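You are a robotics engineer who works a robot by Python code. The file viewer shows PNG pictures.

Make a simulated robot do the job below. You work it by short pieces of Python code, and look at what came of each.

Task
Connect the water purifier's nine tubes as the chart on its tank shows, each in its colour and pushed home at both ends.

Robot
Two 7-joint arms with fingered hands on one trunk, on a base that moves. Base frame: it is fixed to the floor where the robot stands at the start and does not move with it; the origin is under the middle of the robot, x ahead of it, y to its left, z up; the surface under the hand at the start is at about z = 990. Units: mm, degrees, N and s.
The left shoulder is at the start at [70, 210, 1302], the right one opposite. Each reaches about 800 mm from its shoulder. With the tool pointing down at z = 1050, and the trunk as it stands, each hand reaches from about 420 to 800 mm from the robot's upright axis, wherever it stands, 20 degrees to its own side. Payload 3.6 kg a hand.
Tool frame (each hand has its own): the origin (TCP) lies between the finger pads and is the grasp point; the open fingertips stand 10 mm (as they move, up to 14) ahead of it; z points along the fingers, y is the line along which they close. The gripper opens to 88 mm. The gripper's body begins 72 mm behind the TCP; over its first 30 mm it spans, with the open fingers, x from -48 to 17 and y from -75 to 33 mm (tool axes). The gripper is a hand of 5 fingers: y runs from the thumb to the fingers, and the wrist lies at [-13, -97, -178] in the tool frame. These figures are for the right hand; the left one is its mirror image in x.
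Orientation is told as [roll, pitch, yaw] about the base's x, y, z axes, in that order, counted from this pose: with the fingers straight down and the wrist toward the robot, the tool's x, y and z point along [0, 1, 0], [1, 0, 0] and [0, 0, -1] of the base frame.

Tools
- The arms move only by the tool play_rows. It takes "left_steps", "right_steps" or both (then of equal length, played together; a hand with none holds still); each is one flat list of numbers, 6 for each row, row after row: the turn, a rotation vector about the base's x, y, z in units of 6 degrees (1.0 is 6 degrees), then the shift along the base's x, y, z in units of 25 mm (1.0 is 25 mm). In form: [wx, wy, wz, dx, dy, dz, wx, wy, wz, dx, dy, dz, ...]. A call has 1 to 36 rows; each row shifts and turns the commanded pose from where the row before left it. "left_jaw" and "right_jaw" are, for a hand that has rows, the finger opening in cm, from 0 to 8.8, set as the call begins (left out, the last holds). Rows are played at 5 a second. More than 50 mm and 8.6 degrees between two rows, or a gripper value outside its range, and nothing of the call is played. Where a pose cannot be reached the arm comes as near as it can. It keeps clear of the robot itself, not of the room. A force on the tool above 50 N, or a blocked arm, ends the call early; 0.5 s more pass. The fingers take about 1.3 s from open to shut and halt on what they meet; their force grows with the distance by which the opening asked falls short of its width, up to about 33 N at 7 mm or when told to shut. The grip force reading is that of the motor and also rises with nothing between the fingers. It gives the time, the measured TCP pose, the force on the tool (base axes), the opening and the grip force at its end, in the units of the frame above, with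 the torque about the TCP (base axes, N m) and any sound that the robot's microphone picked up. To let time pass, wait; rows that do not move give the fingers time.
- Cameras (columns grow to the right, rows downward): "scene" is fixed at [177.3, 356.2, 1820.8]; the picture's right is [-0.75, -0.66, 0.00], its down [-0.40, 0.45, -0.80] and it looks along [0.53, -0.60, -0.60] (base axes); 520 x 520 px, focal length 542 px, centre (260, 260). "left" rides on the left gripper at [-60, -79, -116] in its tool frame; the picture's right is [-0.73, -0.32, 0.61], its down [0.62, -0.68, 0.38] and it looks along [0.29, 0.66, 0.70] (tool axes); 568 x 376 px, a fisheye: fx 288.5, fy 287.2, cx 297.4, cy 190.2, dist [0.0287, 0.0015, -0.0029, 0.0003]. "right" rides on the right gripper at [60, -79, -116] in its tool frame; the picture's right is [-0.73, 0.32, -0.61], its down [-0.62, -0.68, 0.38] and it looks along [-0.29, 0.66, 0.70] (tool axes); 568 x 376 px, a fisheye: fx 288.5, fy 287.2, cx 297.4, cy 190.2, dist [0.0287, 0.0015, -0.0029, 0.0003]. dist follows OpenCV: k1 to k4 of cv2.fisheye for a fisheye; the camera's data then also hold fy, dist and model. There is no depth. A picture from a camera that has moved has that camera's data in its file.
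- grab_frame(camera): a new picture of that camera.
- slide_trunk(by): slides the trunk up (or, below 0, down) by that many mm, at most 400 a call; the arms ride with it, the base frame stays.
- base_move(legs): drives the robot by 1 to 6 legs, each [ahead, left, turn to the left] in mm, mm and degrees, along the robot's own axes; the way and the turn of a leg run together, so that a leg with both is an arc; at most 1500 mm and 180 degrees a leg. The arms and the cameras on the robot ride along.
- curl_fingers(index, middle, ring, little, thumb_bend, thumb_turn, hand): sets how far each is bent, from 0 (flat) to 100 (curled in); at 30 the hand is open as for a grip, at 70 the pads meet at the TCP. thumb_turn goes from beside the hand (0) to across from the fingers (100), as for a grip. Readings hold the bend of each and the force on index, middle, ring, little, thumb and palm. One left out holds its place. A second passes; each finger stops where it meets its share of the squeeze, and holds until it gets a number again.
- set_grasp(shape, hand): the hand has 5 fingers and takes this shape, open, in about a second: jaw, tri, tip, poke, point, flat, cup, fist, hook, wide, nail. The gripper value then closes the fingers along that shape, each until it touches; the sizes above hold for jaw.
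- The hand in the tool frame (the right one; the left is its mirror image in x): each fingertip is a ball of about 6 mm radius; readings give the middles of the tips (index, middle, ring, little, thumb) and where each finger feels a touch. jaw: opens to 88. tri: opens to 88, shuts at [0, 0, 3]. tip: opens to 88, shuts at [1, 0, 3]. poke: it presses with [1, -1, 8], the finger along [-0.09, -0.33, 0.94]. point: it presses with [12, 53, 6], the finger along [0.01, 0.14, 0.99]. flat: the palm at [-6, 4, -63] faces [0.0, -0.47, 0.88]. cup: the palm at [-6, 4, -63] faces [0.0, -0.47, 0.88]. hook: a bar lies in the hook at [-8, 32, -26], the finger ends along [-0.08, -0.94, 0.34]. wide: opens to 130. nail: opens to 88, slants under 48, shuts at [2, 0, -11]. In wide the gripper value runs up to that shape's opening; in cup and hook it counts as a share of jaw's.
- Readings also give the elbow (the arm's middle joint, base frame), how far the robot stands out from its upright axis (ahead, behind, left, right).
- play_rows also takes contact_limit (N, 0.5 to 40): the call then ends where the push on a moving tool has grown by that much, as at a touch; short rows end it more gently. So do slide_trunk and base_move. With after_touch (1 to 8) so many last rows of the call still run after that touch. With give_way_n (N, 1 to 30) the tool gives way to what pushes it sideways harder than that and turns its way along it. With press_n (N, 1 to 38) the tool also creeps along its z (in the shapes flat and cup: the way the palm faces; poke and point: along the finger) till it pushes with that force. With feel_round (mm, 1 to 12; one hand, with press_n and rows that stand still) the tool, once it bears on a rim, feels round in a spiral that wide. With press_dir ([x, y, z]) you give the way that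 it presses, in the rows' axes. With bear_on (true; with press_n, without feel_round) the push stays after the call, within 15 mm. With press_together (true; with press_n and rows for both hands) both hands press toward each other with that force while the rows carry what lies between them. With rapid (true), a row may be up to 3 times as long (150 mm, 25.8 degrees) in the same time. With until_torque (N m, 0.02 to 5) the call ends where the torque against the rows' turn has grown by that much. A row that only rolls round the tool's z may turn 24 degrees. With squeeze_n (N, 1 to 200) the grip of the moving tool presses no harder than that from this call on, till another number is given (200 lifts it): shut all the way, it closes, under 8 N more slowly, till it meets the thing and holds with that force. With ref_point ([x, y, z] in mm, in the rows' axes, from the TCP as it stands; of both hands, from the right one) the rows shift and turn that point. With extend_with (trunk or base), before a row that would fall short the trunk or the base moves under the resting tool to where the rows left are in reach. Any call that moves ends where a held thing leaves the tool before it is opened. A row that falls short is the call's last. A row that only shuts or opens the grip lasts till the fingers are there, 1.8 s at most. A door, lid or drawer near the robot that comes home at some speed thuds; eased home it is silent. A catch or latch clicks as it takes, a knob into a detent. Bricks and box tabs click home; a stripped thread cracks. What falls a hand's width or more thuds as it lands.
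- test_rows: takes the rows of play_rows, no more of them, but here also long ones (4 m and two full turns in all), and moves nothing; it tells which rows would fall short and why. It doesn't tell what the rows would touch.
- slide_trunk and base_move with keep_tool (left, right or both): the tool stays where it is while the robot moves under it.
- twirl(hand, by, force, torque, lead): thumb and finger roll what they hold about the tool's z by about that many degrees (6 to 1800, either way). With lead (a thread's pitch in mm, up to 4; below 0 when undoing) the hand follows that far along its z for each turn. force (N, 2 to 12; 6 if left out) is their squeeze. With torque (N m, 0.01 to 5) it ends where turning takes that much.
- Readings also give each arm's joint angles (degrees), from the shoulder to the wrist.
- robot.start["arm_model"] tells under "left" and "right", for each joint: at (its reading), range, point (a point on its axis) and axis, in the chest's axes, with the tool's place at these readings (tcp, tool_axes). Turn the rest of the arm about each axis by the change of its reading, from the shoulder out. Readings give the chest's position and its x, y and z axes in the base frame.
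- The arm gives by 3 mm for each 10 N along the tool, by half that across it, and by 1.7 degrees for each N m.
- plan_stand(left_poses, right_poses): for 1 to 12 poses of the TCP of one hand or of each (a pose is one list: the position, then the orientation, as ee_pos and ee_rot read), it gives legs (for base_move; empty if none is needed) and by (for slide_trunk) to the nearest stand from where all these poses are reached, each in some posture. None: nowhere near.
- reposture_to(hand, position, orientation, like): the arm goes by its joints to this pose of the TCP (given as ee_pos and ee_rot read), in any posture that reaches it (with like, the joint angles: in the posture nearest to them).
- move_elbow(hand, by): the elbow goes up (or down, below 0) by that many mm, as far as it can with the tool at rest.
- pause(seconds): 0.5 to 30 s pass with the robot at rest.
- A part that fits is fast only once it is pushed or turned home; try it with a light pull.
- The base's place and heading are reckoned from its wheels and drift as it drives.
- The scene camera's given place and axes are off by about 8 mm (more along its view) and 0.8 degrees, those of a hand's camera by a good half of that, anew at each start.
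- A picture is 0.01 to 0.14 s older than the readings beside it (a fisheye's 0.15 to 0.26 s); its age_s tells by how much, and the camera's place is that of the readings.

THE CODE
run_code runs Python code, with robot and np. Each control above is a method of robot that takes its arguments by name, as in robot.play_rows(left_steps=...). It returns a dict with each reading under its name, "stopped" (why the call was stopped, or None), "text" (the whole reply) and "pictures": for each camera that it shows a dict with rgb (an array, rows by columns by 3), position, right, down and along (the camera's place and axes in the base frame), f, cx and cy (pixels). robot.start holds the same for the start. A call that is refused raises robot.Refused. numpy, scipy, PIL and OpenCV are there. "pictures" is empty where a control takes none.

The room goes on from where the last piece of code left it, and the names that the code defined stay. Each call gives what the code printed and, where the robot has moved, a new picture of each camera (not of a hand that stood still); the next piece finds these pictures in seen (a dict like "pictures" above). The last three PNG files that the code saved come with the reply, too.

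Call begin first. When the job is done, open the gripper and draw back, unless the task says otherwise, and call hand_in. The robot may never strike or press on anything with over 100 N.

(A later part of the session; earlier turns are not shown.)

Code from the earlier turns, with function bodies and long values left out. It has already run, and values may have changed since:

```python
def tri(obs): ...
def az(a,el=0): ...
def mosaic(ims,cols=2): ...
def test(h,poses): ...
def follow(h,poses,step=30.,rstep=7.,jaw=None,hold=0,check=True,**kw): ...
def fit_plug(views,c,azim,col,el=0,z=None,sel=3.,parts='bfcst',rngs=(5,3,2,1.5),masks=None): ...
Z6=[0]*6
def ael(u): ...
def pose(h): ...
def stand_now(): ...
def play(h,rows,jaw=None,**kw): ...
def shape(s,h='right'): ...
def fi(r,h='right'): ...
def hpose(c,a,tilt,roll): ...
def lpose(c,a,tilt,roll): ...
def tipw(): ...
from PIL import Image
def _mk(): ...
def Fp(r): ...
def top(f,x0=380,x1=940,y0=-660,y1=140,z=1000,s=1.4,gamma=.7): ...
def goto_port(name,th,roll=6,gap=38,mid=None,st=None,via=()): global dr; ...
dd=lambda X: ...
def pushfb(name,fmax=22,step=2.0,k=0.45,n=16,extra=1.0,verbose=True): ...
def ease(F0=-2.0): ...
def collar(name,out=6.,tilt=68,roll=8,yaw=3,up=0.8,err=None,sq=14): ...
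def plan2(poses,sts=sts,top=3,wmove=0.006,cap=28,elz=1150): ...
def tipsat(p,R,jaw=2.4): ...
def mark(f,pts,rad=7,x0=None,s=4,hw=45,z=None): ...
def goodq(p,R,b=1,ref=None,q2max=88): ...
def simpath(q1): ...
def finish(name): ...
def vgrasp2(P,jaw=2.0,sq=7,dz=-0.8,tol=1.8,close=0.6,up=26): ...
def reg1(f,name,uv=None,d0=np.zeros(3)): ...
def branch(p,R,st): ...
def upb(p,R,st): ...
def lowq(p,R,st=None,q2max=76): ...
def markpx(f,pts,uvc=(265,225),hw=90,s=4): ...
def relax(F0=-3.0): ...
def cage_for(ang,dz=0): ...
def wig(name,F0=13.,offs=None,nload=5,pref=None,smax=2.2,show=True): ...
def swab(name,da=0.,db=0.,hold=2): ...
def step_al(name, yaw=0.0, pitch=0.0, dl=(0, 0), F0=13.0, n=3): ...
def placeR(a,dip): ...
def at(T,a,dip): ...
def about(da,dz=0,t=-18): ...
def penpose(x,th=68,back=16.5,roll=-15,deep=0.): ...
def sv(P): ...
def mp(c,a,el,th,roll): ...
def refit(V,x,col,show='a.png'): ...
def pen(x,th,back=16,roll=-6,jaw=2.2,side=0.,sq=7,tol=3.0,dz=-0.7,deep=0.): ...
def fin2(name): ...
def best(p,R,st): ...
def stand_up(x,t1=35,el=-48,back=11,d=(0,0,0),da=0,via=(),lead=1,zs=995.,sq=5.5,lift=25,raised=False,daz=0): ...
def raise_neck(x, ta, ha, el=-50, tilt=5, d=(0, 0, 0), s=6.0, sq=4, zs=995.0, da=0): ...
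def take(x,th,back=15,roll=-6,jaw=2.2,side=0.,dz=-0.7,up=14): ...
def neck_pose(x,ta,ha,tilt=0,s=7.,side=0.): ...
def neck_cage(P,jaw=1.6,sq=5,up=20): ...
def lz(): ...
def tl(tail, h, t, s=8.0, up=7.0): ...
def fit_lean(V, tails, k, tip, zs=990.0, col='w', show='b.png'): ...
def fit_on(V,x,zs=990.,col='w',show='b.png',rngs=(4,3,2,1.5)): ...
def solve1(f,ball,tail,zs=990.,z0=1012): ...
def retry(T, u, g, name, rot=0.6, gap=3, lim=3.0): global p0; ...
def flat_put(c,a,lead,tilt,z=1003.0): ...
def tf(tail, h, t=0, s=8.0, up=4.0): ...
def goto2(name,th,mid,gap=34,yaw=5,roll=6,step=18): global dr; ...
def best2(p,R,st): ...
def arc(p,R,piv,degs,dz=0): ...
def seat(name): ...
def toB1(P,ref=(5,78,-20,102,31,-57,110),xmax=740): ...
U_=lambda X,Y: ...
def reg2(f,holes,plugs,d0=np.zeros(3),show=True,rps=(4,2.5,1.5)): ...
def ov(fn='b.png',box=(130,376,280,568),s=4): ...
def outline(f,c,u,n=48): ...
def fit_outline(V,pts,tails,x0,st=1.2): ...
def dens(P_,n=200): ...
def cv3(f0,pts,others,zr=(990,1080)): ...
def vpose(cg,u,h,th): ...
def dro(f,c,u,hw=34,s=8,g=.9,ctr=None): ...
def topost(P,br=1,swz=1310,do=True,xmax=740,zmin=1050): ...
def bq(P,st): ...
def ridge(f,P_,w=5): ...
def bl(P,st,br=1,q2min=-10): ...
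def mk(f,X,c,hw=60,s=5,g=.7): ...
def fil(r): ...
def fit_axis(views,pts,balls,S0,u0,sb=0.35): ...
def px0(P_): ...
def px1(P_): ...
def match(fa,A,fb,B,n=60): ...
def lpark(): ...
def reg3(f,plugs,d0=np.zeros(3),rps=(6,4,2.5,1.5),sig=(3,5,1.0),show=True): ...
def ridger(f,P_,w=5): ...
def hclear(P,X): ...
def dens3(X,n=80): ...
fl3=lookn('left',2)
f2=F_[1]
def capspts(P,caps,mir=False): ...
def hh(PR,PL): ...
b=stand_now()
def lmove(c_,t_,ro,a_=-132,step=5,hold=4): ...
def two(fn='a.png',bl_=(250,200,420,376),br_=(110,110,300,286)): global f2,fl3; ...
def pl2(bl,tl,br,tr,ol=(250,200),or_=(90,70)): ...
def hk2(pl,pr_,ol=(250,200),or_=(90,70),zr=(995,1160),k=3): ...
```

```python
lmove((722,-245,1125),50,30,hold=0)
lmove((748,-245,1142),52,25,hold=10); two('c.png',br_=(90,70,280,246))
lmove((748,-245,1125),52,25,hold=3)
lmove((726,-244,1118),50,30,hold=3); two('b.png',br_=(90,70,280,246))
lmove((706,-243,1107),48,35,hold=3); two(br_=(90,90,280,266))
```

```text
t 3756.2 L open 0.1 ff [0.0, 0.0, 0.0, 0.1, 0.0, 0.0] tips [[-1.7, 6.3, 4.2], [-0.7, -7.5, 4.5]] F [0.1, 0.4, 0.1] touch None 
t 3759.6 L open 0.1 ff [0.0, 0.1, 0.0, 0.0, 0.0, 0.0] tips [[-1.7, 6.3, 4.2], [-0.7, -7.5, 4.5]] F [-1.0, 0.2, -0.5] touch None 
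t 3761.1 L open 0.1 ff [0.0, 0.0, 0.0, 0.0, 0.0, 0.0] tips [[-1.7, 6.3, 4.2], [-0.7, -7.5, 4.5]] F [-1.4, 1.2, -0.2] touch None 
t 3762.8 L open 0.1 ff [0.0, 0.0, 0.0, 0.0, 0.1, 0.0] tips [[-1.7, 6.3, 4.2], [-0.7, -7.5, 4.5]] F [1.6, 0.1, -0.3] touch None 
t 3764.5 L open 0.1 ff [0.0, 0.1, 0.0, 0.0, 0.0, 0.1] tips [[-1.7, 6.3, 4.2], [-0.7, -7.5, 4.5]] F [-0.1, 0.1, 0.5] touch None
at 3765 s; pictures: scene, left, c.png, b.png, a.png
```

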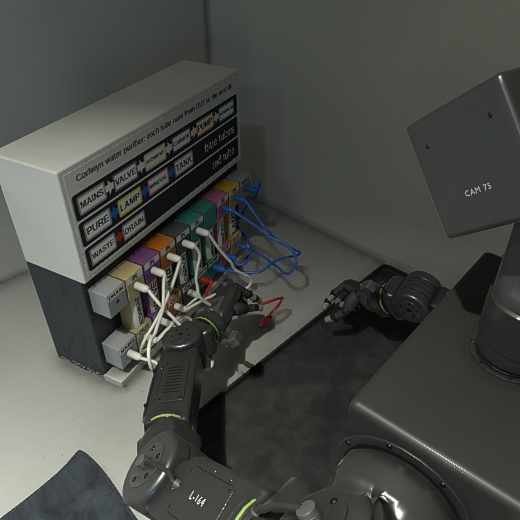

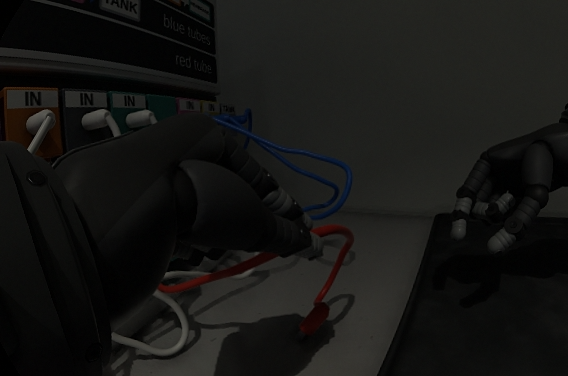

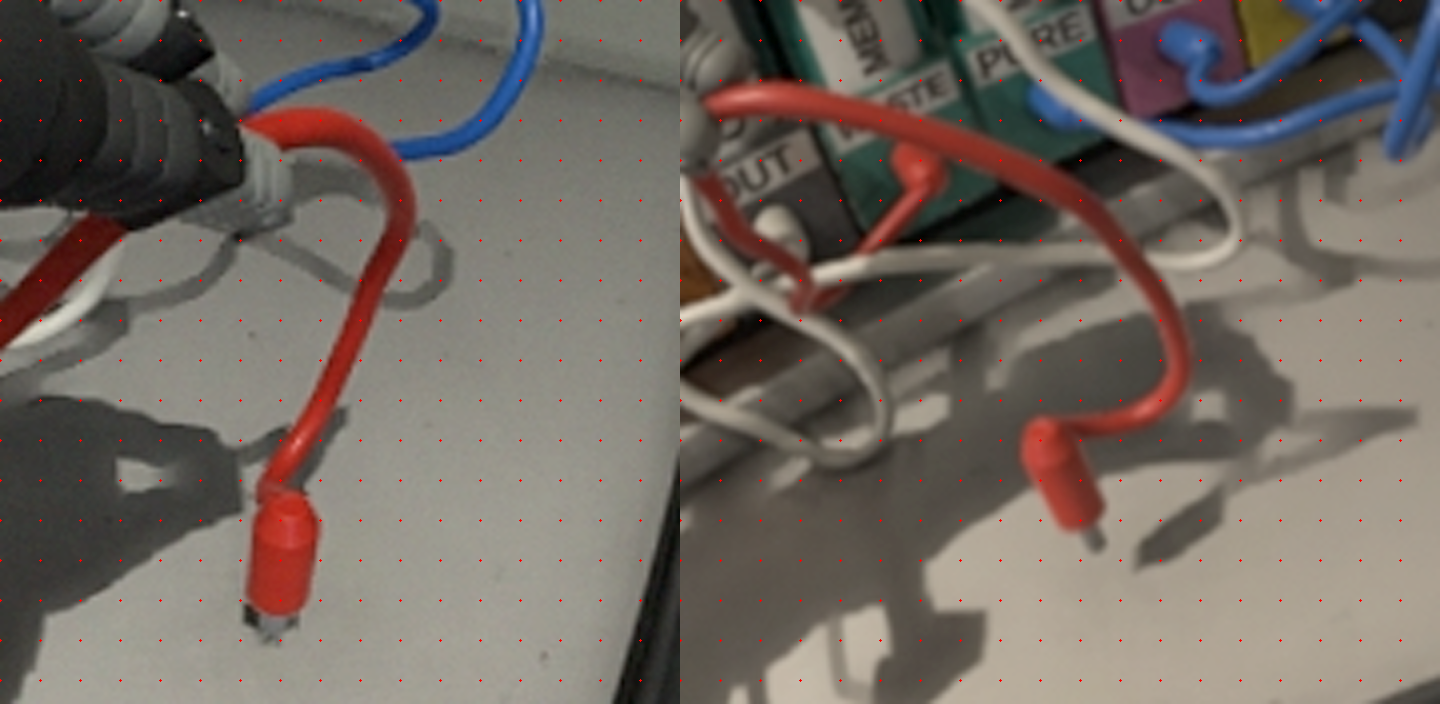

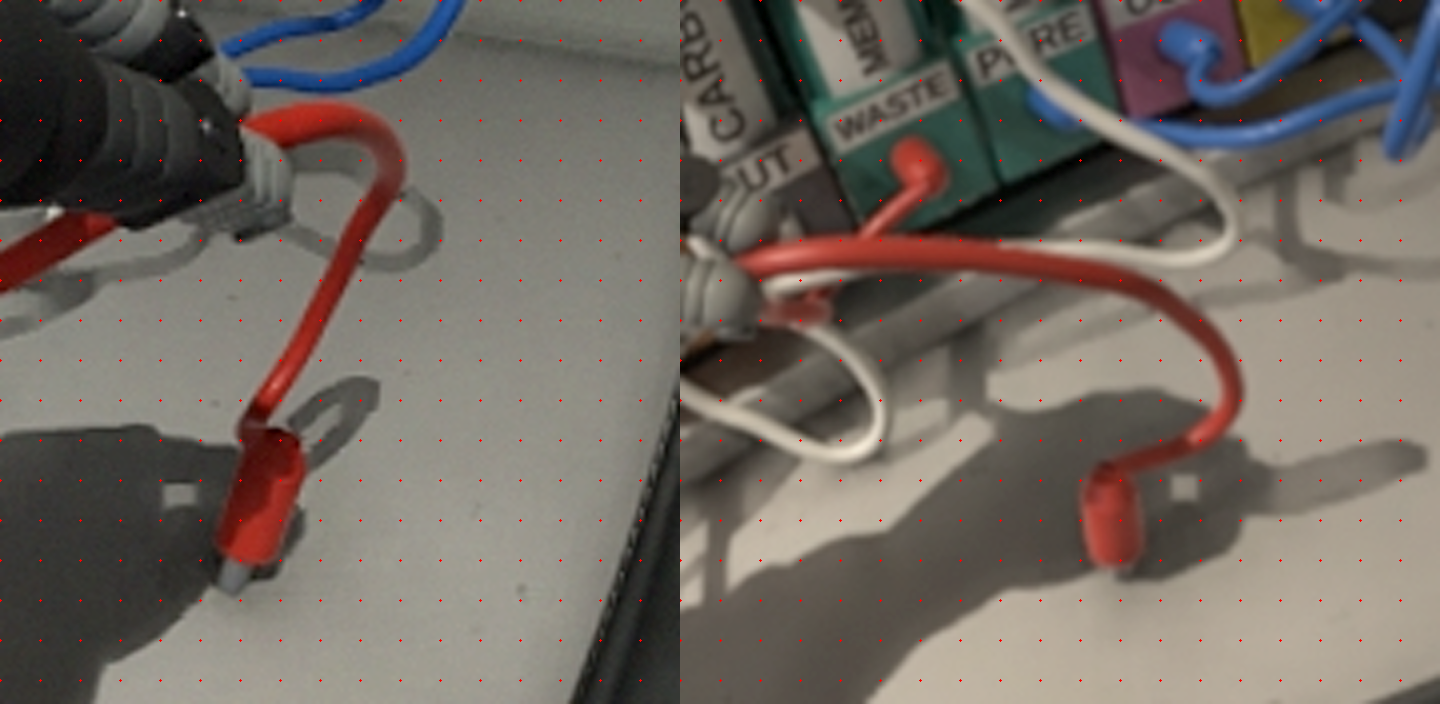

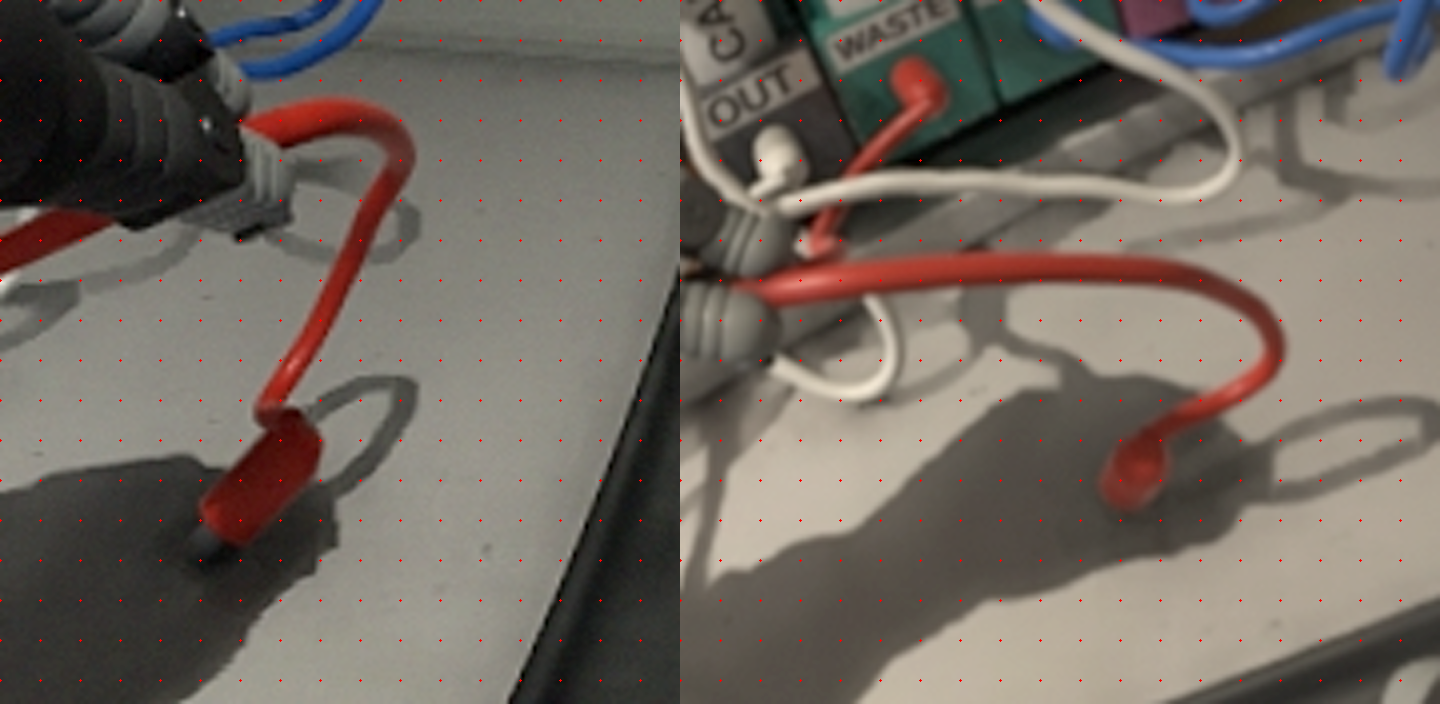

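```python
S,T,u=pl2((205,548),(298,425),(1118,497),(1143,452),or_=(90,90))
X=hk2([(268,405),(295,360),(335,290),(370,210),(398,165),(385,128),(340,108),(290,118),(260,128)],[(1165,425),(1215,403),(1258,375),(1273,340),(1245,298),(1180,275),(1080,268),(950,272),(800,287)],or_=(90,90))
c=np.array([706,-243,1107.]); cg=S-25.1*u; HK=dens3(np.vstack([[T],X[1:],[c]]),80); PLc=pose('left')
for th in (50,57):
  for h in (-20,0,20,40,60,80,100,120,140):
    P=vpose(cg,u,h,th); print(th,h,[float(hclear(P,HK)[0])]+list(hclear(P,HK)[1:]),'hh',hh(P,PLc),'wrist',(P[0]+P[1]@[-13,-97,-178]).round(),'mid z',(P[0]+P[1]@[-8,17,3])[2].round(),bq(P,stand_now()))
```

```text
ball [ 736.9 -283.4  995.2] tail [ 719.2 -295.2 1023. ] len 35.0 az/el [ 33.8 -52.6] 0.2 0.6
[ 728.  -301.9 1019.2] 3.8
[ 734.5 -313.7 1015.2] 0.1
[ 734.2 -325.5 1017.5] 0.0
[ 726.6 -331.8 1034. ] 0.1
[ 716.6 -326.7 1054.5] 0.2
[ 707.8 -318.4 1069.2] 0.1
[ 702.9 -310.1 1078.8] 0.3
[ 701.1 -301.8 1084.5] 0.3
[ 699.1 -293.6 1089.8] 0.2
[ 697.5 -285.7 1094.2] 0.3
[ 696.8 -277.7 1098. ] 0.3
[ 696.1 -269.8 1101.2] 0.3
[ 696.1 -261.7 1104. ] 0.2
[ 697.2 -253.3 1106. ] 0.2
50 -20 [-7.4, 1, [4, 27, -25]] hh (27, 18, 0) wrist [ 752. -289. 1219.] mid z 1009.0 (13, [90, 30, -131, 62, 108, -68, 117])
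50 0 [-7.9, 0, [4, 19, -4]] hh (1, 19, 2) wrist [ 722. -250. 1217.] mid z 1011.0 (14, [91, 31, -130, 74, 87, -67, 122])
50 20 [-6.6, 7, [-25, 21, -41]] hh (-27, 20, 8) wrist [ 690. -225. 1207.] mid z 1014.0 (13, [93, 31, -134, 83, 70, -67, 127])
50 40 [-12.4, 14, [-4, -40, -89]] hh (-33, 20, 18) wrist [ 656. -211. 1191.] mid z 1016.0 (11, [93, 31, -136, 90, 54, -69, 131])
50 60 [-15.1, 16, [-14, -10, -83]] hh (-28, 20, 14) wrist [ 620. -206. 1171.] mid z 1020.0 (8, [90, 32, -137, 96, 35, -73, 132])
50 80 [-16.2, 16, [-17, 5, -80]] hh (1, 18, 12) wrist [ 584. -214. 1144.] mid z 1023.0 (9, [14, 29, -33, 101, -24, -72, 62])
50 100 [-7.2, 16, [-18, 20, -79]] hh (9, 15, 12) wrist [ 550. -240. 1112.] mid z 1026.0 (29, [6, 33, -31, 102, -36, -52, 58])
50 120 [-6.8, 11, [-39, 23, -57]] hh (21, 2, 12) wrist [ 529. -286. 1079.] mid z 1029.0 (45, [6, 43, -38, 99, -57, -35, 73])
50 140 [1.0, 11, [-47, 25, -50]] hh (36, 8, 12) wrist [ 529. -343. 1054.] mid z 1030.0 (54, [6, 48, -40, 90, -110, -23, 114])
57 -20 [-8.8, 1, [5, 27, -29]] hh (23, 18, 0) wrist [ 730. -287. 1221.] mid z 1008.0 (16, [90, 35, -128, 71, 98, -65, 128])
57 0 [-8.9, 4, [-9, 27, -35]] hh (4, 20, 8) wrist [ 700. -254. 1216.] mid z 1010.0 (14, [89, 37, -125, 81, 76, -67, 131])
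57 20 [-8.8, 14, [-10, -43, -80]] hh (-28, 20, 5) wrist [ 669. -234. 1205.] mid z 1013.0 (14, [90, 37, -128, 89, 60, -67, 134])
57 40 [-10.9, 15, [1, -33, -87]] hh (-22, 20, 15) wrist [ 638. -224. 1189.] mid z 1015.0 (12, [89, 38, -129, 95, 43, -69, 135])
57 60 [-17.6, 15, [0, -13, -86]] hh (-20, 20, 14) wrist [ 607. -224. 1170.] mid z 1019.0 (9, [91, 36, -138, 100, 29, -70, 138])
57 80 [-14.1, 16, [-13, 8, -75]] hh (12, 18, 12) wrist [ 575. -235. 1145.] mid z 1022.0 (16, [10, 30, -29, 103, -21, -65, 64])
57 100 [-8.5, 16, [-14, 19, -76]] hh (16, 15, 12) wrist [ 547. -261. 1116.] mid z 1026.0 (36, [3, 34, -26, 103, -30, -45, 57])
57 120 [-8.7, 11, [-35, 20, -56]] hh (22, 2, 12) wrist [ 532. -306. 1087.] mid z 1029.0 (45, [9, 49, -44, 99, -54, -31, 81])
57 140 [-5.3, 11, [-41, 23, -54]] hh (38, 5, 12) wrist [ 537. -358. 1068.] mid z 1030.0 (52, [20, 57, -60, 91, -101, -27, 120])
at 3765 s; pictures: none, as the robot has not moved
```

```python
lmove((712,-243,1125),50,35,hold=0)
lmove((712,-240,1142),50,35,hold=10)
lmove((712,-240,1125),48,38,hold=2)
lmove((713,-241,1113),46,42,hold=3); two('b.png',br_=(90,90,280,266))
lmove((709,-241,1103),45,45,hold=4); two(br_=(90,90,280,266))
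```

```text
t 3766.1 L open 0.1 ff [0.0, 0.1, 0.0, 0.1, 0.0, 0.0] tips [[-1.7, 6.3, 4.2], [-0.7, -7.5, 4.5]] F [1.0, 0.0, -0.1] touch None 
t 3769.0 L open 0.1 ff [0.1, 0.1, 0.0, 0.0, 0.0, 0.0] tips [[-1.7, 6.3, 4.2], [-0.7, -7.5, 4.5]] F [0.0, 0.3, -0.1] touch None 
t 3770.5 L open 0.1 ff [0.0, 0.1, 0.1, 0.0, 0.0, 0.1] tips [[-1.7, 6.3, 4.2], [-0.7, -7.5, 4.5]] F [-0.5, 0.7, -0.4] touch None 
t 3771.7 L open 0.1 ff [0.1, 0.0, 0.0, 0.0, 0.1, 0.0] tips [[-1.7, 6.3, 4.2], [-0.7, -7.5, 4.5]] F [0.7, 0.4, -0.3] touch None 
t 3773.2 L open 0.1 ff [0.0, 0.0, 0.0, 0.0, 0.0, 0.0] tips [[-1.7, 6.3, 4.2], [-0.7, -7.5, 4.5]] F [-0.5, -0.4, 1.6] touch None
at 3773 s; pictures: scene, left, b.png, a.png
```

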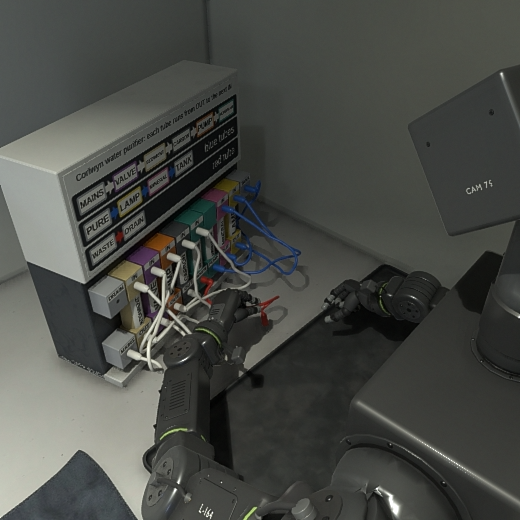

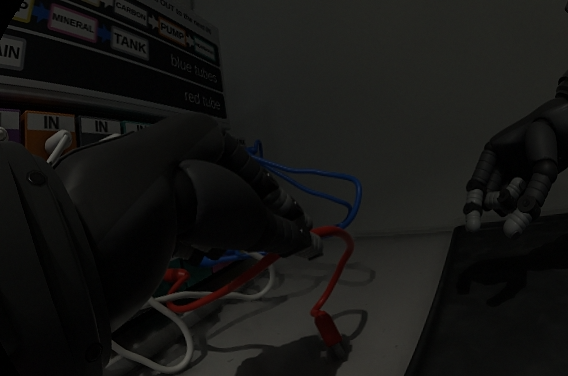

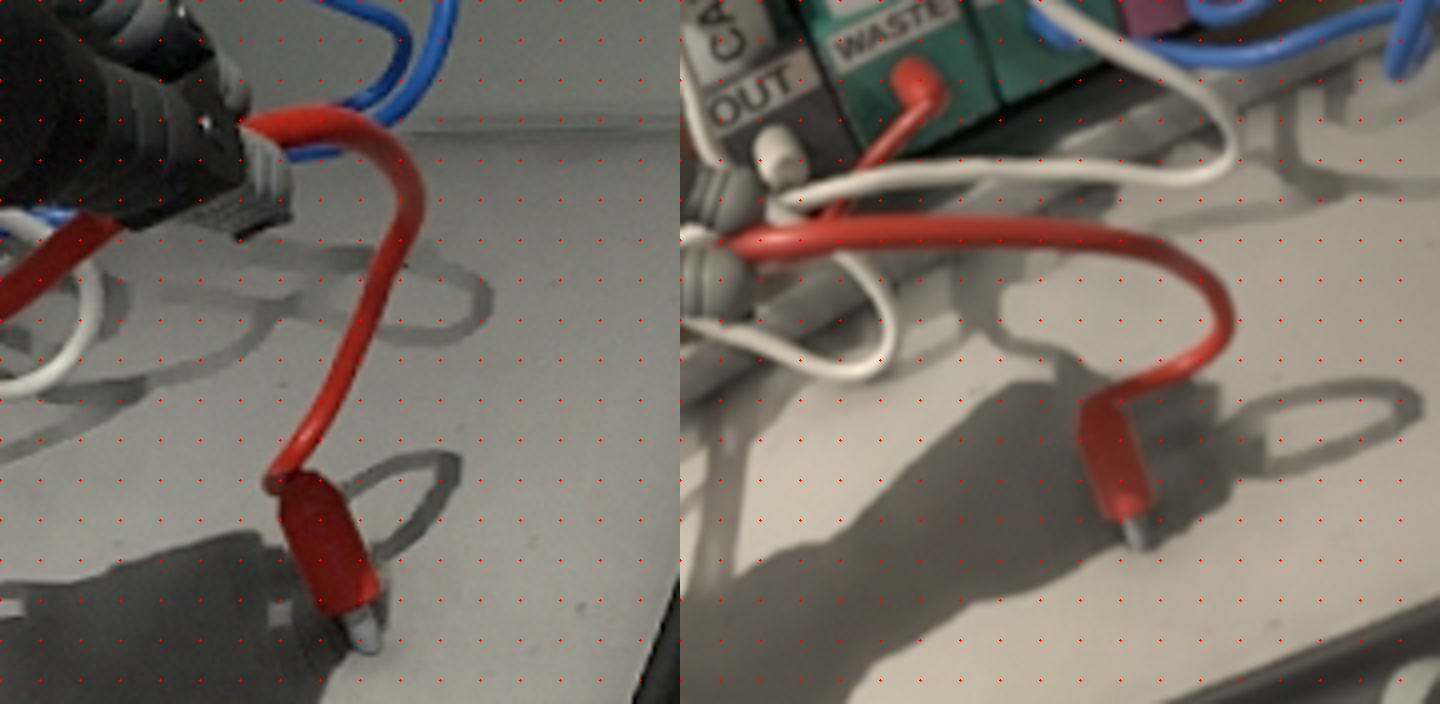

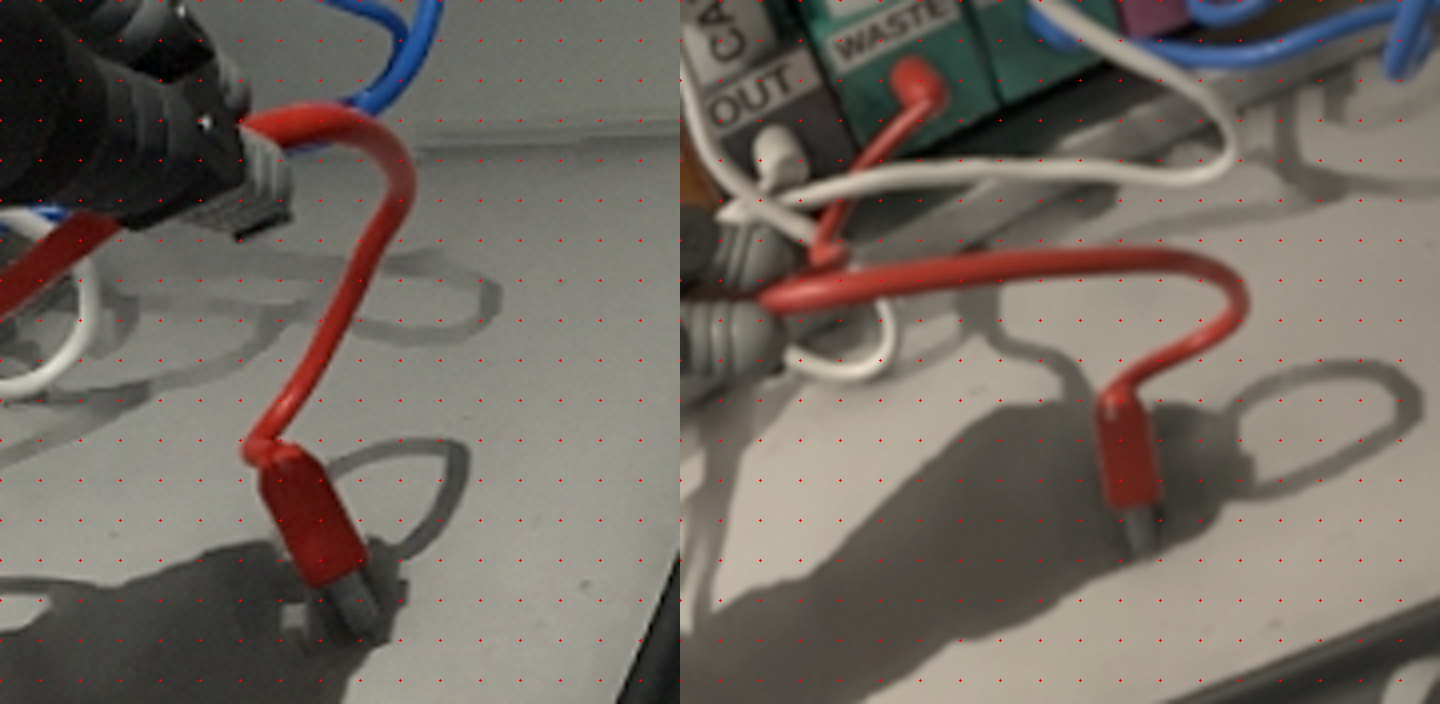

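```python
S,T,u=pl2((371,628),(278,455),(1141,547),(1118,398),or_=(90,90))
X=hk2([(258,443),(290,400),(330,325),(370,250),(400,190),(388,145),(345,118),(295,120),(262,130)],[(1128,382),(1175,355),(1220,328),(1240,298),(1220,270),(1160,260),(1060,262),(940,273),(800,294)],or_=(90,90))
c=np.array([709,-241,1103.]); cg=S-25.1*u; HK=dens3(np.vstack([[T],X[1:],[c]]),80); PLc=pose('left')
def scan(ths=(50,57),hs=(60,75,90,105,120,135,150)):
  for th in ths:
    for h in hs:
        P=vpose(cg,u,h,th); print(th,h,[float(hclear(P,HK)[0])]+list(hclear(P,HK)[1:]),'hh',hh(P,PLc),'wrist',(P[0]+P[1]@[-13,-97,-178]).round(),'mid z',(P[0]+P[1]@[-8,17,3])[2].round(),bq(P,stand_now()))
scan()
```

```text
ball [ 720.1 -284.6  991.9] tail [ 739.1 -293.7 1023.9] len 38.4 az/el [154.3 -56.6] 0.8 0.3
[ 744.4 -297.2 1023. ] 1.9
[ 749.7 -308.2 1021.8] 0.1
[ 751.7 -319.7 1021.5] 0.1
[ 744.9 -328.7 1033. ] 0.1
[ 729.3 -324.  1055. ] 0.1
[ 716.4 -315.  1070.2] 0.2
[ 711.2 -306.4 1078. ] 0.2
[ 708.2 -298.2 1083.2] 0.1
[ 705.5 -290.3 1088. ] 0.3
[ 704.2 -282.5 1091.5] 0.1
[ 703.1 -274.7 1094.8] 0.4
[ 701.9 -267.  1097.8] 0.2
[ 701.7 -259.2 1100. ] 0.2
[ 703.5 -250.7 1101.2] 0.2
50 60 [2.2, 3, [-17, 13, -8]] hh (-14, 19, 8) wrist [ 789. -191. 1184.] mid z 1008.0 (-9, [69, 12, -95, 33, 59, -90, 34])
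50 75 [5.3, 3, [-19, 9, -6]] hh (-36, 20, 18) wrist [ 752. -209. 1201.] mid z 1007.0 (14, [87, 20, -131, 60, 86, -67, 39])
50 90 [7.1, 14, [-5, -62, -58]] hh (-10, 19, 5) wrist [ 721. -237. 1211.] mid z 1007.0 (22, [85, 32, -121, 73, 73, -59, 32])
50 105 [-4.6, 14, [0, -51, -62]] hh (-2, 18, 0) wrist [ 699. -269. 1215.] mid z 1008.0 (31, [82, 41, -114, 80, 69, -50, 20])
50 120 [-13.6, 14, [-1, -42, -60]] hh (5, 18, 0) wrist [ 686. -303. 1213.] mid z 1010.0 (37, [74, 48, -102, 83, 71, -44, 0])
50 135 [-13.7, 14, [-2, -36, -58]] hh (15, 15, 0) wrist [ 681. -336. 1207.] mid z 1011.0 (44, [70, 52, -97, 82, 85, -37, -24])
50 150 [-8.6, 14, [-3, -31, -54]] hh (16, 15, 0) wrist [ 682. -366. 1197.] mid z 1013.0 (45, [72, 53, -102, 78, 112, -32, -56])
57 60 [1.5, 3, [-16, 13, -10]] hh (-14, 20, 17) wrist [ 786. -210. 1194.] mid z 1008.0 (4, [81, 13, -129, 40, 94, -77, 42])
57 75 [4.9, 3, [-17, 9, -8]] hh (-31, 20, 15) wrist [ 753. -229. 1208.] mid z 1007.0 (15, [88, 23, -132, 61, 91, -63, 39])
57 90 [5.8, 14, [-5, -60, -53]] hh (-7, 20, 2) wrist [ 727. -257. 1216.] mid z 1007.0 (25, [85, 34, -120, 72, 79, -56, 29])
57 105 [-4.4, 14, [-1, -51, -54]] hh (10, 18, 0) wrist [ 709. -289. 1217.] mid z 1007.0 (32, [81, 42, -112, 77, 78, -49, 14])
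57 120 [-12.0, 14, [0, -43, -54]] hh (16, 18, 0) wrist [ 700. -320. 1214.] mid z 1009.0 (38, [79, 47, -109, 78, 88, -40, -7])
57 135 [-15.3, 14, [-1, -37, -51]] hh (24, 15, 0) wrist [ 698. -350. 1207.] mid z 1010.0 (42, [75, 49, -105, 75, 103, -37, -34])
57 150 [-10.0, 14, [-1, -31, -49]] hh (24, 15, 0) wrist [ 701. -377. 1197.] mid z 1012.0 (40, [70, 50, -99, 70, 120, -41, -61])
at 3773 s; pictures: none, as the robot has not moved
```

```python
PRs={h:vpose(cg,u,h,57) for h in (90,95,100)}
for h,P in PRs.items(): print(h,hclear(P,HK),'cam',(P[0]+P[1]@[60,-79,-116]).round(),'axes',P[1].T.round(2).tolist())
c2=c+[-8,0,-8]
for a_ in (-132,-145):
 for ro in (45,60,72):
  for t_ in (25,45,60):
    P=lpose(c2,a_,t_,ro); print(a_,ro,t_,[hh(PRs[h],P) for h in PRs],'wrist',(P[0]+P[1]@[13,-97,-178]).round(),bl(P,b,q2min=-20))
```

```text
90 (np.float64(5.8), 14, [-5, -60, -53]) cam [ 697. -207. 1138.] axes [[-0.27, 0.94, -0.22], [0.87, 0.14, -0.48], [-0.42, -0.32, -0.85]]
95 (np.float64(2.3), 14, [-2, -57, -55]) cam [ 688. -216. 1141.] axes [[-0.34, 0.92, -0.19], [0.86, 0.23, -0.45], [-0.37, -0.31, -0.87]]
100 (np.float64(-1.2), 14, [-3, -54, -53]) cam [ 680. -225. 1143.] axes [[-0.41, 0.9, -0.15], [0.85, 0.31, -0.42], [-0.33, -0.3, -0.9]]
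-132 45 25 [(-27, 20, 2), (-21, 20, 2), (-12, 20, 2)] wrist [ 626.  -54. 1139.] (26, [42, 3, -69, 69, 115, -3, -58])
-132 45 45 [(-16, 20, 2), (-7, 20, 2), (2, 20, 2)] wrist [ 679.  -37. 1110.] (21, [63, -2, -107, 47, -136, -37, -119])
-132 45 60 [(-5, 20, 2), (3, 20, 2), (12, 20, 1)] wrist [ 718.  -36. 1082.] (-50, [62, -21, -169, 11, -88, -70, -96])
-132 60 25 [(-25, 20, 5), (-26, 20, 2), (-14, 20, 2)] wrist [ 622.  -51. 1090.] (16, [27, -7, -44, 60, 138, -25, -111])
-132 60 45 [(-23, 20, 2), (-12, 20, 2), (-1, 20, 2)] wrist [ 680.  -38. 1070.] (14, [54, -9, -97, 29, -148, -55, -124])
-132 60 60 [(-11, 20, 2), (-1, 20, 2), (9, 20, 1)] wrist [ 723.  -41. 1051.] (-50, [59, -20, -170, 11, -81, -80, -110])
-132 72 25 [(-27, 20, 5), (-18, 20, 2), (-11, 20, 2)] wrist [ 626.  -54. 1052.] (11, [43, -3, -81, 46, -144, -44, -161])
-132 72 45 [(-20, 20, 2), (-11, 20, 2), (0, 20, 2)] wrist [ 687.  -43. 1039.] (-50, [56, -20, -158, 11, -84, -78, -131])
-132 72 60 [(-13, 20, 2), (-2, 20, 2), (8, 20, 1)] wrist [ 732.  -49. 1027.] (-50, [58, -20, -171, 11, -78, -89, -119])
-145 45 25 [(-20, 20, 2), (-16, 20, 2), (-8, 20, 2)] wrist [ 670.  -42. 1139.] (24, [68, 1, -109, 58, -129, -26, -137])
-145 45 45 [(-9, 20, 2), (-2, 20, 2), (7, 20, 2)] wrist [ 726.  -37. 1110.] (-50, [64, -20, -160, 11, -104, -67, -98])
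-145 45 60 [(1, 20, 2), (8, 18, 5), (12, 18, 8)] wrist [ 763.  -45. 1082.] (-50, [64, -21, -174, 11, -91, -81, -89])
-145 60 25 [(-30, 20, 2), (-21, 20, 2), (-9, 20, 2)] wrist [ 667.  -38. 1090.] (21, [58, -2, -102, 46, -136, -42, -142])
-145 60 45 [(-16, 20, 2), (-6, 20, 2), (4, 20, 2)] wrist [ 727.  -38. 1070.] (-50, [61, -20, -169, 11, -87, -77, -112])
-145 60 60 [(-5, 20, 2), (4, 20, 2), (12, 20, 1)] wrist [ 768.  -51. 1051.] (-50, [62, -21, -175, 11, -83, -90, -102])
-145 72 25 [(-22, 20, 2), (-17, 20, 2), (-6, 20, 2)] wrist [ 670.  -42. 1052.] (10, [50, -13, -90, 21, -153, -62, -138])
-145 72 45 [(-16, 20, 2), (-6, 20, 2), (5, 20, 1)] wrist [ 731.  -45. 1039.] (-50, [59, -20, -170, 11, -81, -87, -122])
-145 72 60 [(-7, 20, 2), (3, 20, 1), (11, 20, 1)] wrist [ 774.  -61. 1027.] (-50, [60, -20, -169, 11, -86, -97, -112])
at 3773 s; pictures: none, as the robot has not moved
```

```python
c=np.array([697,-239,1093.]); lmove(c,48,45,step=3,hold=4); two(br_=(90,90,280,266))
```

```text
t 3775.3 L open 0.1 ff [0.0, 0.0, 0.0, 0.1, 0.0, 0.0] tips [[-1.7, 6.3, 4.2], [-0.7, -7.5, 4.5]] F [-0.7, -0.1, 0.2] touch None
at 3775 s; pictures: scene, left, a.png
```

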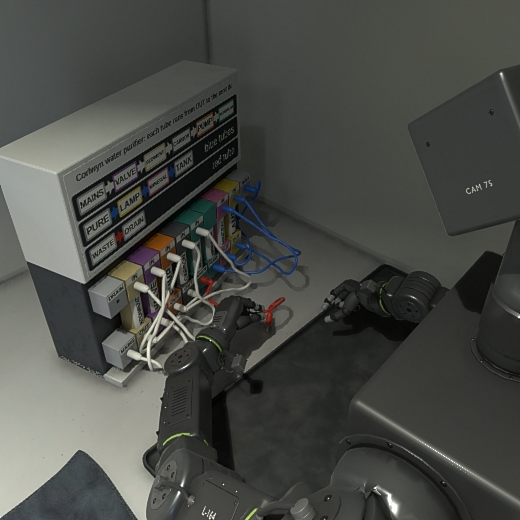

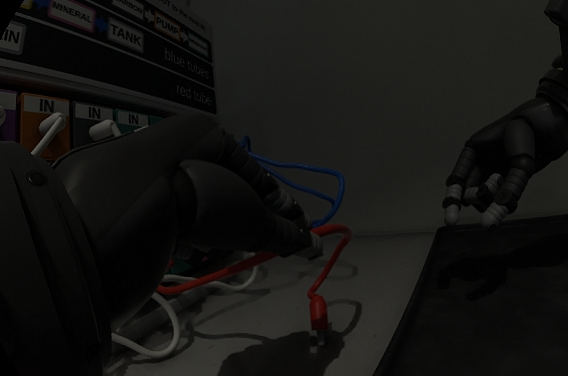

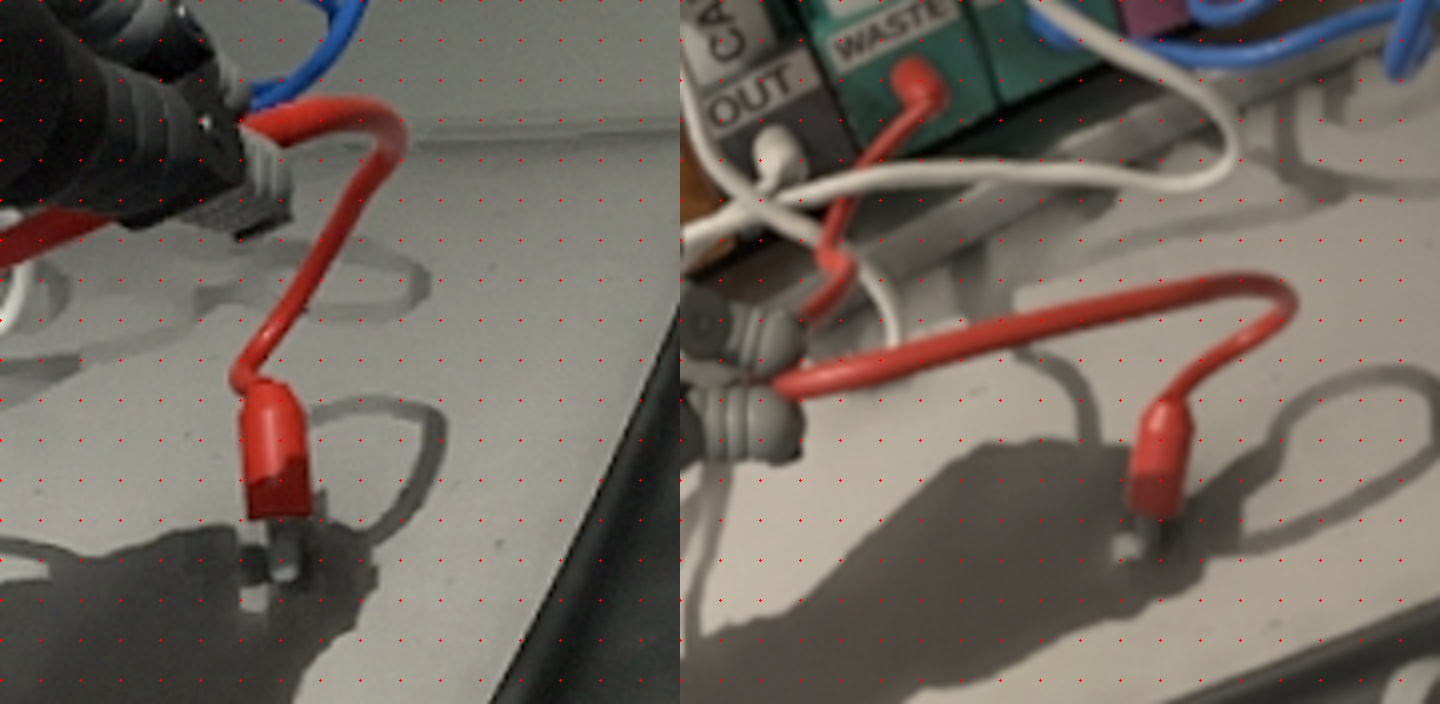

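```python
S,T,u=pl2((286,566),(265,385),(1147,548),(1170,398),or_=(90,90))
X=hk2([(240,372),(270,335),(310,272),(350,205),(390,150),(385,122),(345,108),(295,118),(262,130)],[(1180,385),(1220,352),(1265,325),(1288,302),(1270,285),(1220,288),(1100,310),(950,342),(800,382)],or_=(90,90))
cg=S-25.1*u; HK=dens3(np.vstack([[T],X[1:],[c]]),80); PLc=pose('left')
scan((57,),(80,90,100,110,120,130,140))
```

```text
ball [ 719.8 -286.1  993. ] tail [ 730.2 -305.3 1024.6] len 38.5 az/el [118.2 -55.4] 0.6 0.3
[ 735.4 -308.7 1023.2] 2.7
[ 741.2 -320.1 1023. ] 0.1
[ 741.3 -331.9 1025.5] 0.1
[ 729.4 -336.6 1042. ] 0.1
[ 713.5 -326.  1060.5] 0.1
[ 701.2 -315.5 1072.2] 0.1
[ 697.6 -306.3 1076.8] 0.1
[ 694.6 -297.5 1080.8] 0.2
[ 692.6 -289.  1083.8] 0.2
[ 691.3 -280.7 1086.2] 0.2
[ 690.  -272.4 1088.5] 0.3
[ 689.7 -264.  1090. ] 0.3
[ 690.9 -255.1 1090.8] 0.2
[ 692.2 -246.  1091.5] 0.2
57 80 [-4.2, 14, [-5, -49, -50]] hh (1, 20, 2) wrist [ 690. -302. 1216.] mid z 1009.0 (33, [82, 46, -113, 82, 70, -48, 46])
57 90 [-10.6, 14, [-1, -44, -53]] hh (20, 20, 1) wrist [ 676. -317. 1212.] mid z 1010.0 (35, [73, 51, -101, 85, 65, -46, 38])
57 100 [-16.0, 14, [0, -39, -55]] hh (35, 20, 1) wrist [ 664. -332. 1207.] mid z 1011.0 (42, [71, 54, -99, 87, 65, -39, 29])
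57 110 [-12.2, 14, [0, -34, -56]] hh (40, 18, 0) wrist [ 655. -347. 1200.] mid z 1012.0 (49, [68, 56, -96, 87, 69, -32, 18])
57 120 [-7.9, 14, [0, -29, -56]] hh (43, 15, 0) wrist [ 649. -363. 1193.] mid z 1014.0 (54, [64, 58, -92, 86, 77, -27, 2])
57 130 [-2.7, 14, [1, -24, -57]] hh (42, 15, 0) wrist [ 645. -380. 1184.] mid z 1015.0 (57, [59, 59, -87, 85, 92, -24, -20])
57 140 [2.2, 14, [-2, -19, -55]] hh (40, 2, 0) wrist [ 643. -396. 1174.] mid z 1017.0 (53, [54, 59, -81, 82, 111, -24, -47])
at 3775 s; pictures: none, as the robot has not moved
```

```python
for th in (57,60,63):
    for h in (78,84,90):
        P=vpose(cg,u,h,th); print(th,h,hclear(P,HK),hh(P,PLc))
play('right',[Z6],squeeze_n=200); shape('tri'); play('right',[Z6]*3,jaw=2.4)
PG=vpose(cg,u,86,59); Pa=(PG[0]-PG[1][:,2]*75,PG[1]); print(Pa[0].round(),hh(Pa,PLc),hclear(Pa,HK))
way=[hpose((660,-370,1130),70,25,0),(Pa[0]+[0,-30,35],Pa[1]),Pa]
print([hh(P,PLc) for P in way],[hclear(P,HK) for P in way],test('right',way+[PG]))
```

```text
57 78 (np.float64(-2.8), 14, [-7, -50, -49]) (-2, 20, 2)
57 84 (np.float64(-6.8), 14, [-3, -48, -51]) (9, 20, 2)
57 90 (np.float64(-10.6), 14, [-1, -44, -53]) (20, 20, 1)
60 78 (np.float64(-4.0), 14, [-6, -49, -48]) (2, 20, 2)
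60 84 (np.float64(-7.8), 14, [-4, -46, -50]) (13, 20, 2)
60 90 (np.float64(-11.3), 14, [-2, -43, -51]) (23, 20, 1)
63 78 (np.float64(-5.2), 14, [-5, -48, -48]) (8, 20, 2)
63 84 (np.float64(-8.8), 14, [-3, -45, -49]) (18, 20, 1)
63 90 (np.float64(-12.2), 14, [-2, -42, -51]) (27, 20, 1)
[ 747. -297. 1089.] (50, 13, 0) (np.float64(25.9), 12, [-4, -45, 24])
[(122, 0, 0), (82, 12, 0), (50, 13, 0)] [(np.float64(76.2), 0, [35, 20, 83]), (np.float64(52.1), 12, [16, -30, 61]), (np.float64(25.9), 12, [-4, -45, 24])] True
at 3778 s; pictures: scene
```

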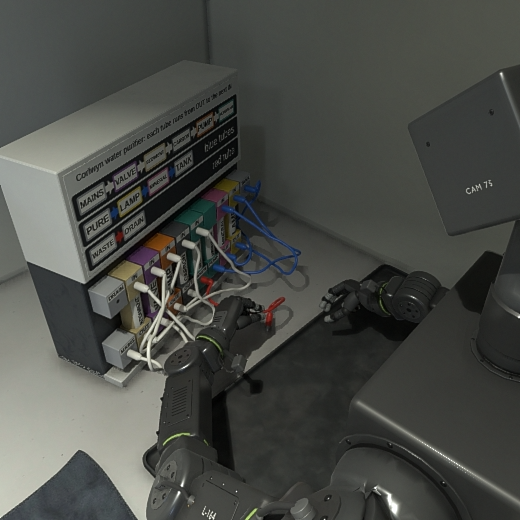

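```python
r=follow('right',way,step=20,rstep=5,hold=4); fi(r); print(r['right_joint angles'],r['right_elbow'])
two(bl_=(230,160,420,376),br_=(180,130,400,346))
Image.fromarray(fl3['rgb']).resize((1136,752),Image.LANCZOS).save('b.png')
```

```text
t 3783.1 open 23.2 ff [0.0, 0.0, 0.0] tips [[7.0, 16.9, 3.4], [-6.5, 18.0, 3.4], [-0.3, -18.8, 1.9]] F [0.19, 0.13, -0.32] touch [] 
[58.2, 49.4, -63.8, 87.1, 59.4, -70.5, 29.8] [410.3, -466.5, 1297.8]
at 3783 s; pictures: scene, right, a.png, b.png
```

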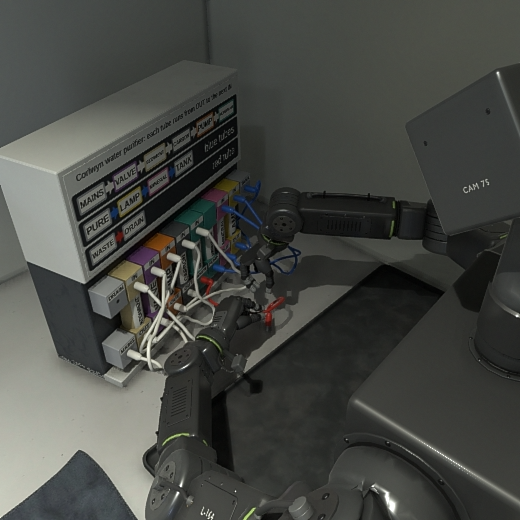

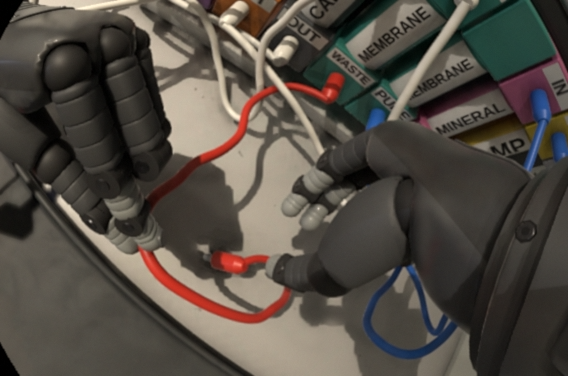

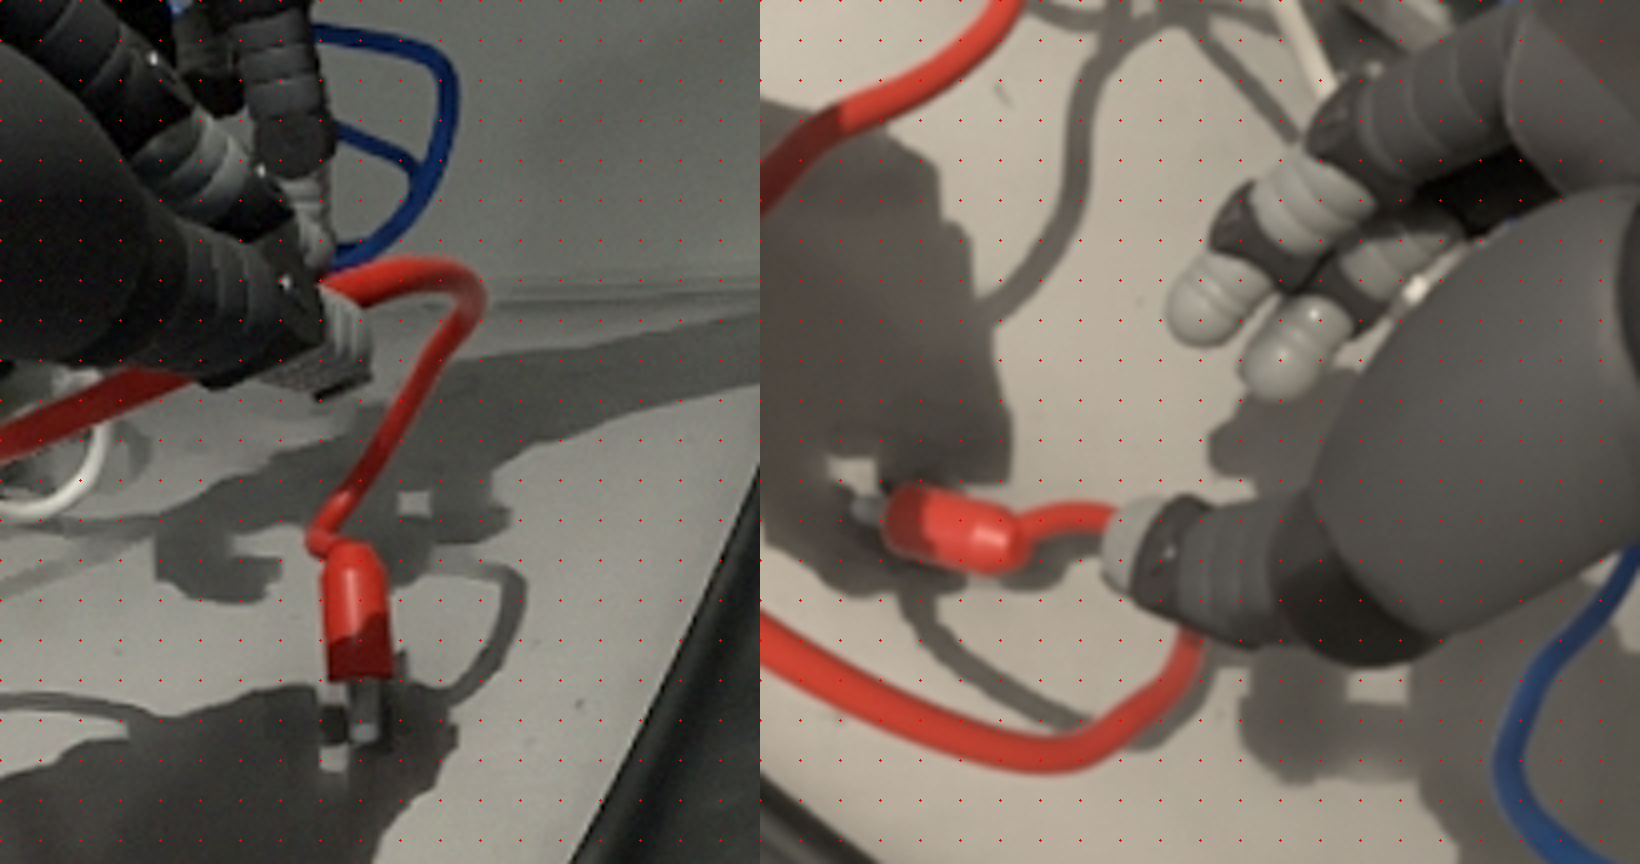

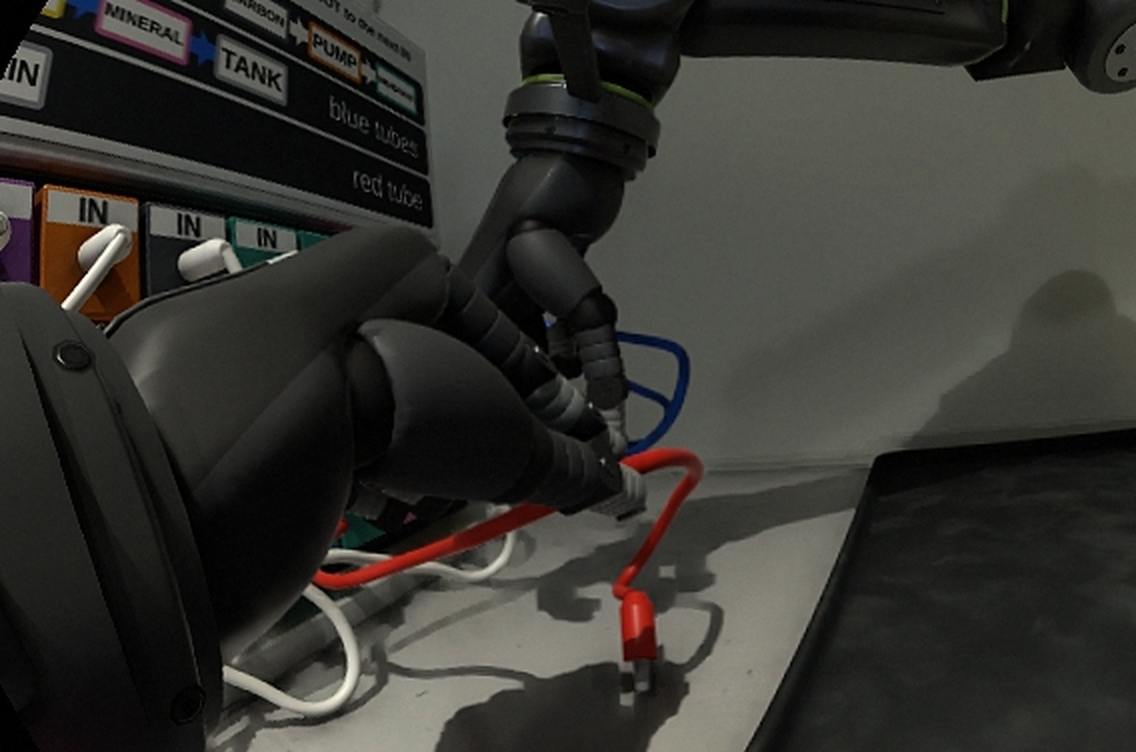

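```python
f_hi=f2
y,n,e=fit_plug([f2,fl3],S-10.1*u,ael(u)[0],'r',el=ael(u)[1],sel=10.,parts='bf',rngs=(3,2,1.5)); print(y.round(1),n,e, (S-10.1*u).round(1))
Image.fromarray(mosaic([dro(f,y[:3],az(y[3],y[4]),hw=30,s=8) for f in (f2,fl3)]+[dro(f,S-10.1*u,u,hw=30,s=8) for f in (f2,fl3)],2)).save('c.png')
Pa=(PG[0]-PG[1][:,2]*35,PG[1]); r=follow('right',[Pa],step=8,hold=3); fi(r); print(r['right_joint angles'])
two(bl_=(230,160,420,376),br_=(180,130,400,346))
```

```text
[ 722.5 -291.9  999.8  112.7  -55.3] [26, 26] 0.2558719126286765 [ 722.5 -291.1 1001.3]
t 3785.4 open 23.2 ff [0.0, 0.0, 0.0] tips [[7.0, 16.9, 3.4], [-6.5, 18.0, 3.4], [-0.3, -18.8, 1.9]] F [-0.19, 0.02, -0.05] touch [] 
[53.7, 49.4, -64.5, 86.3, 57.0, -65.5, 30.5]
at 3785 s; pictures: scene, right, c.png, a.png
```

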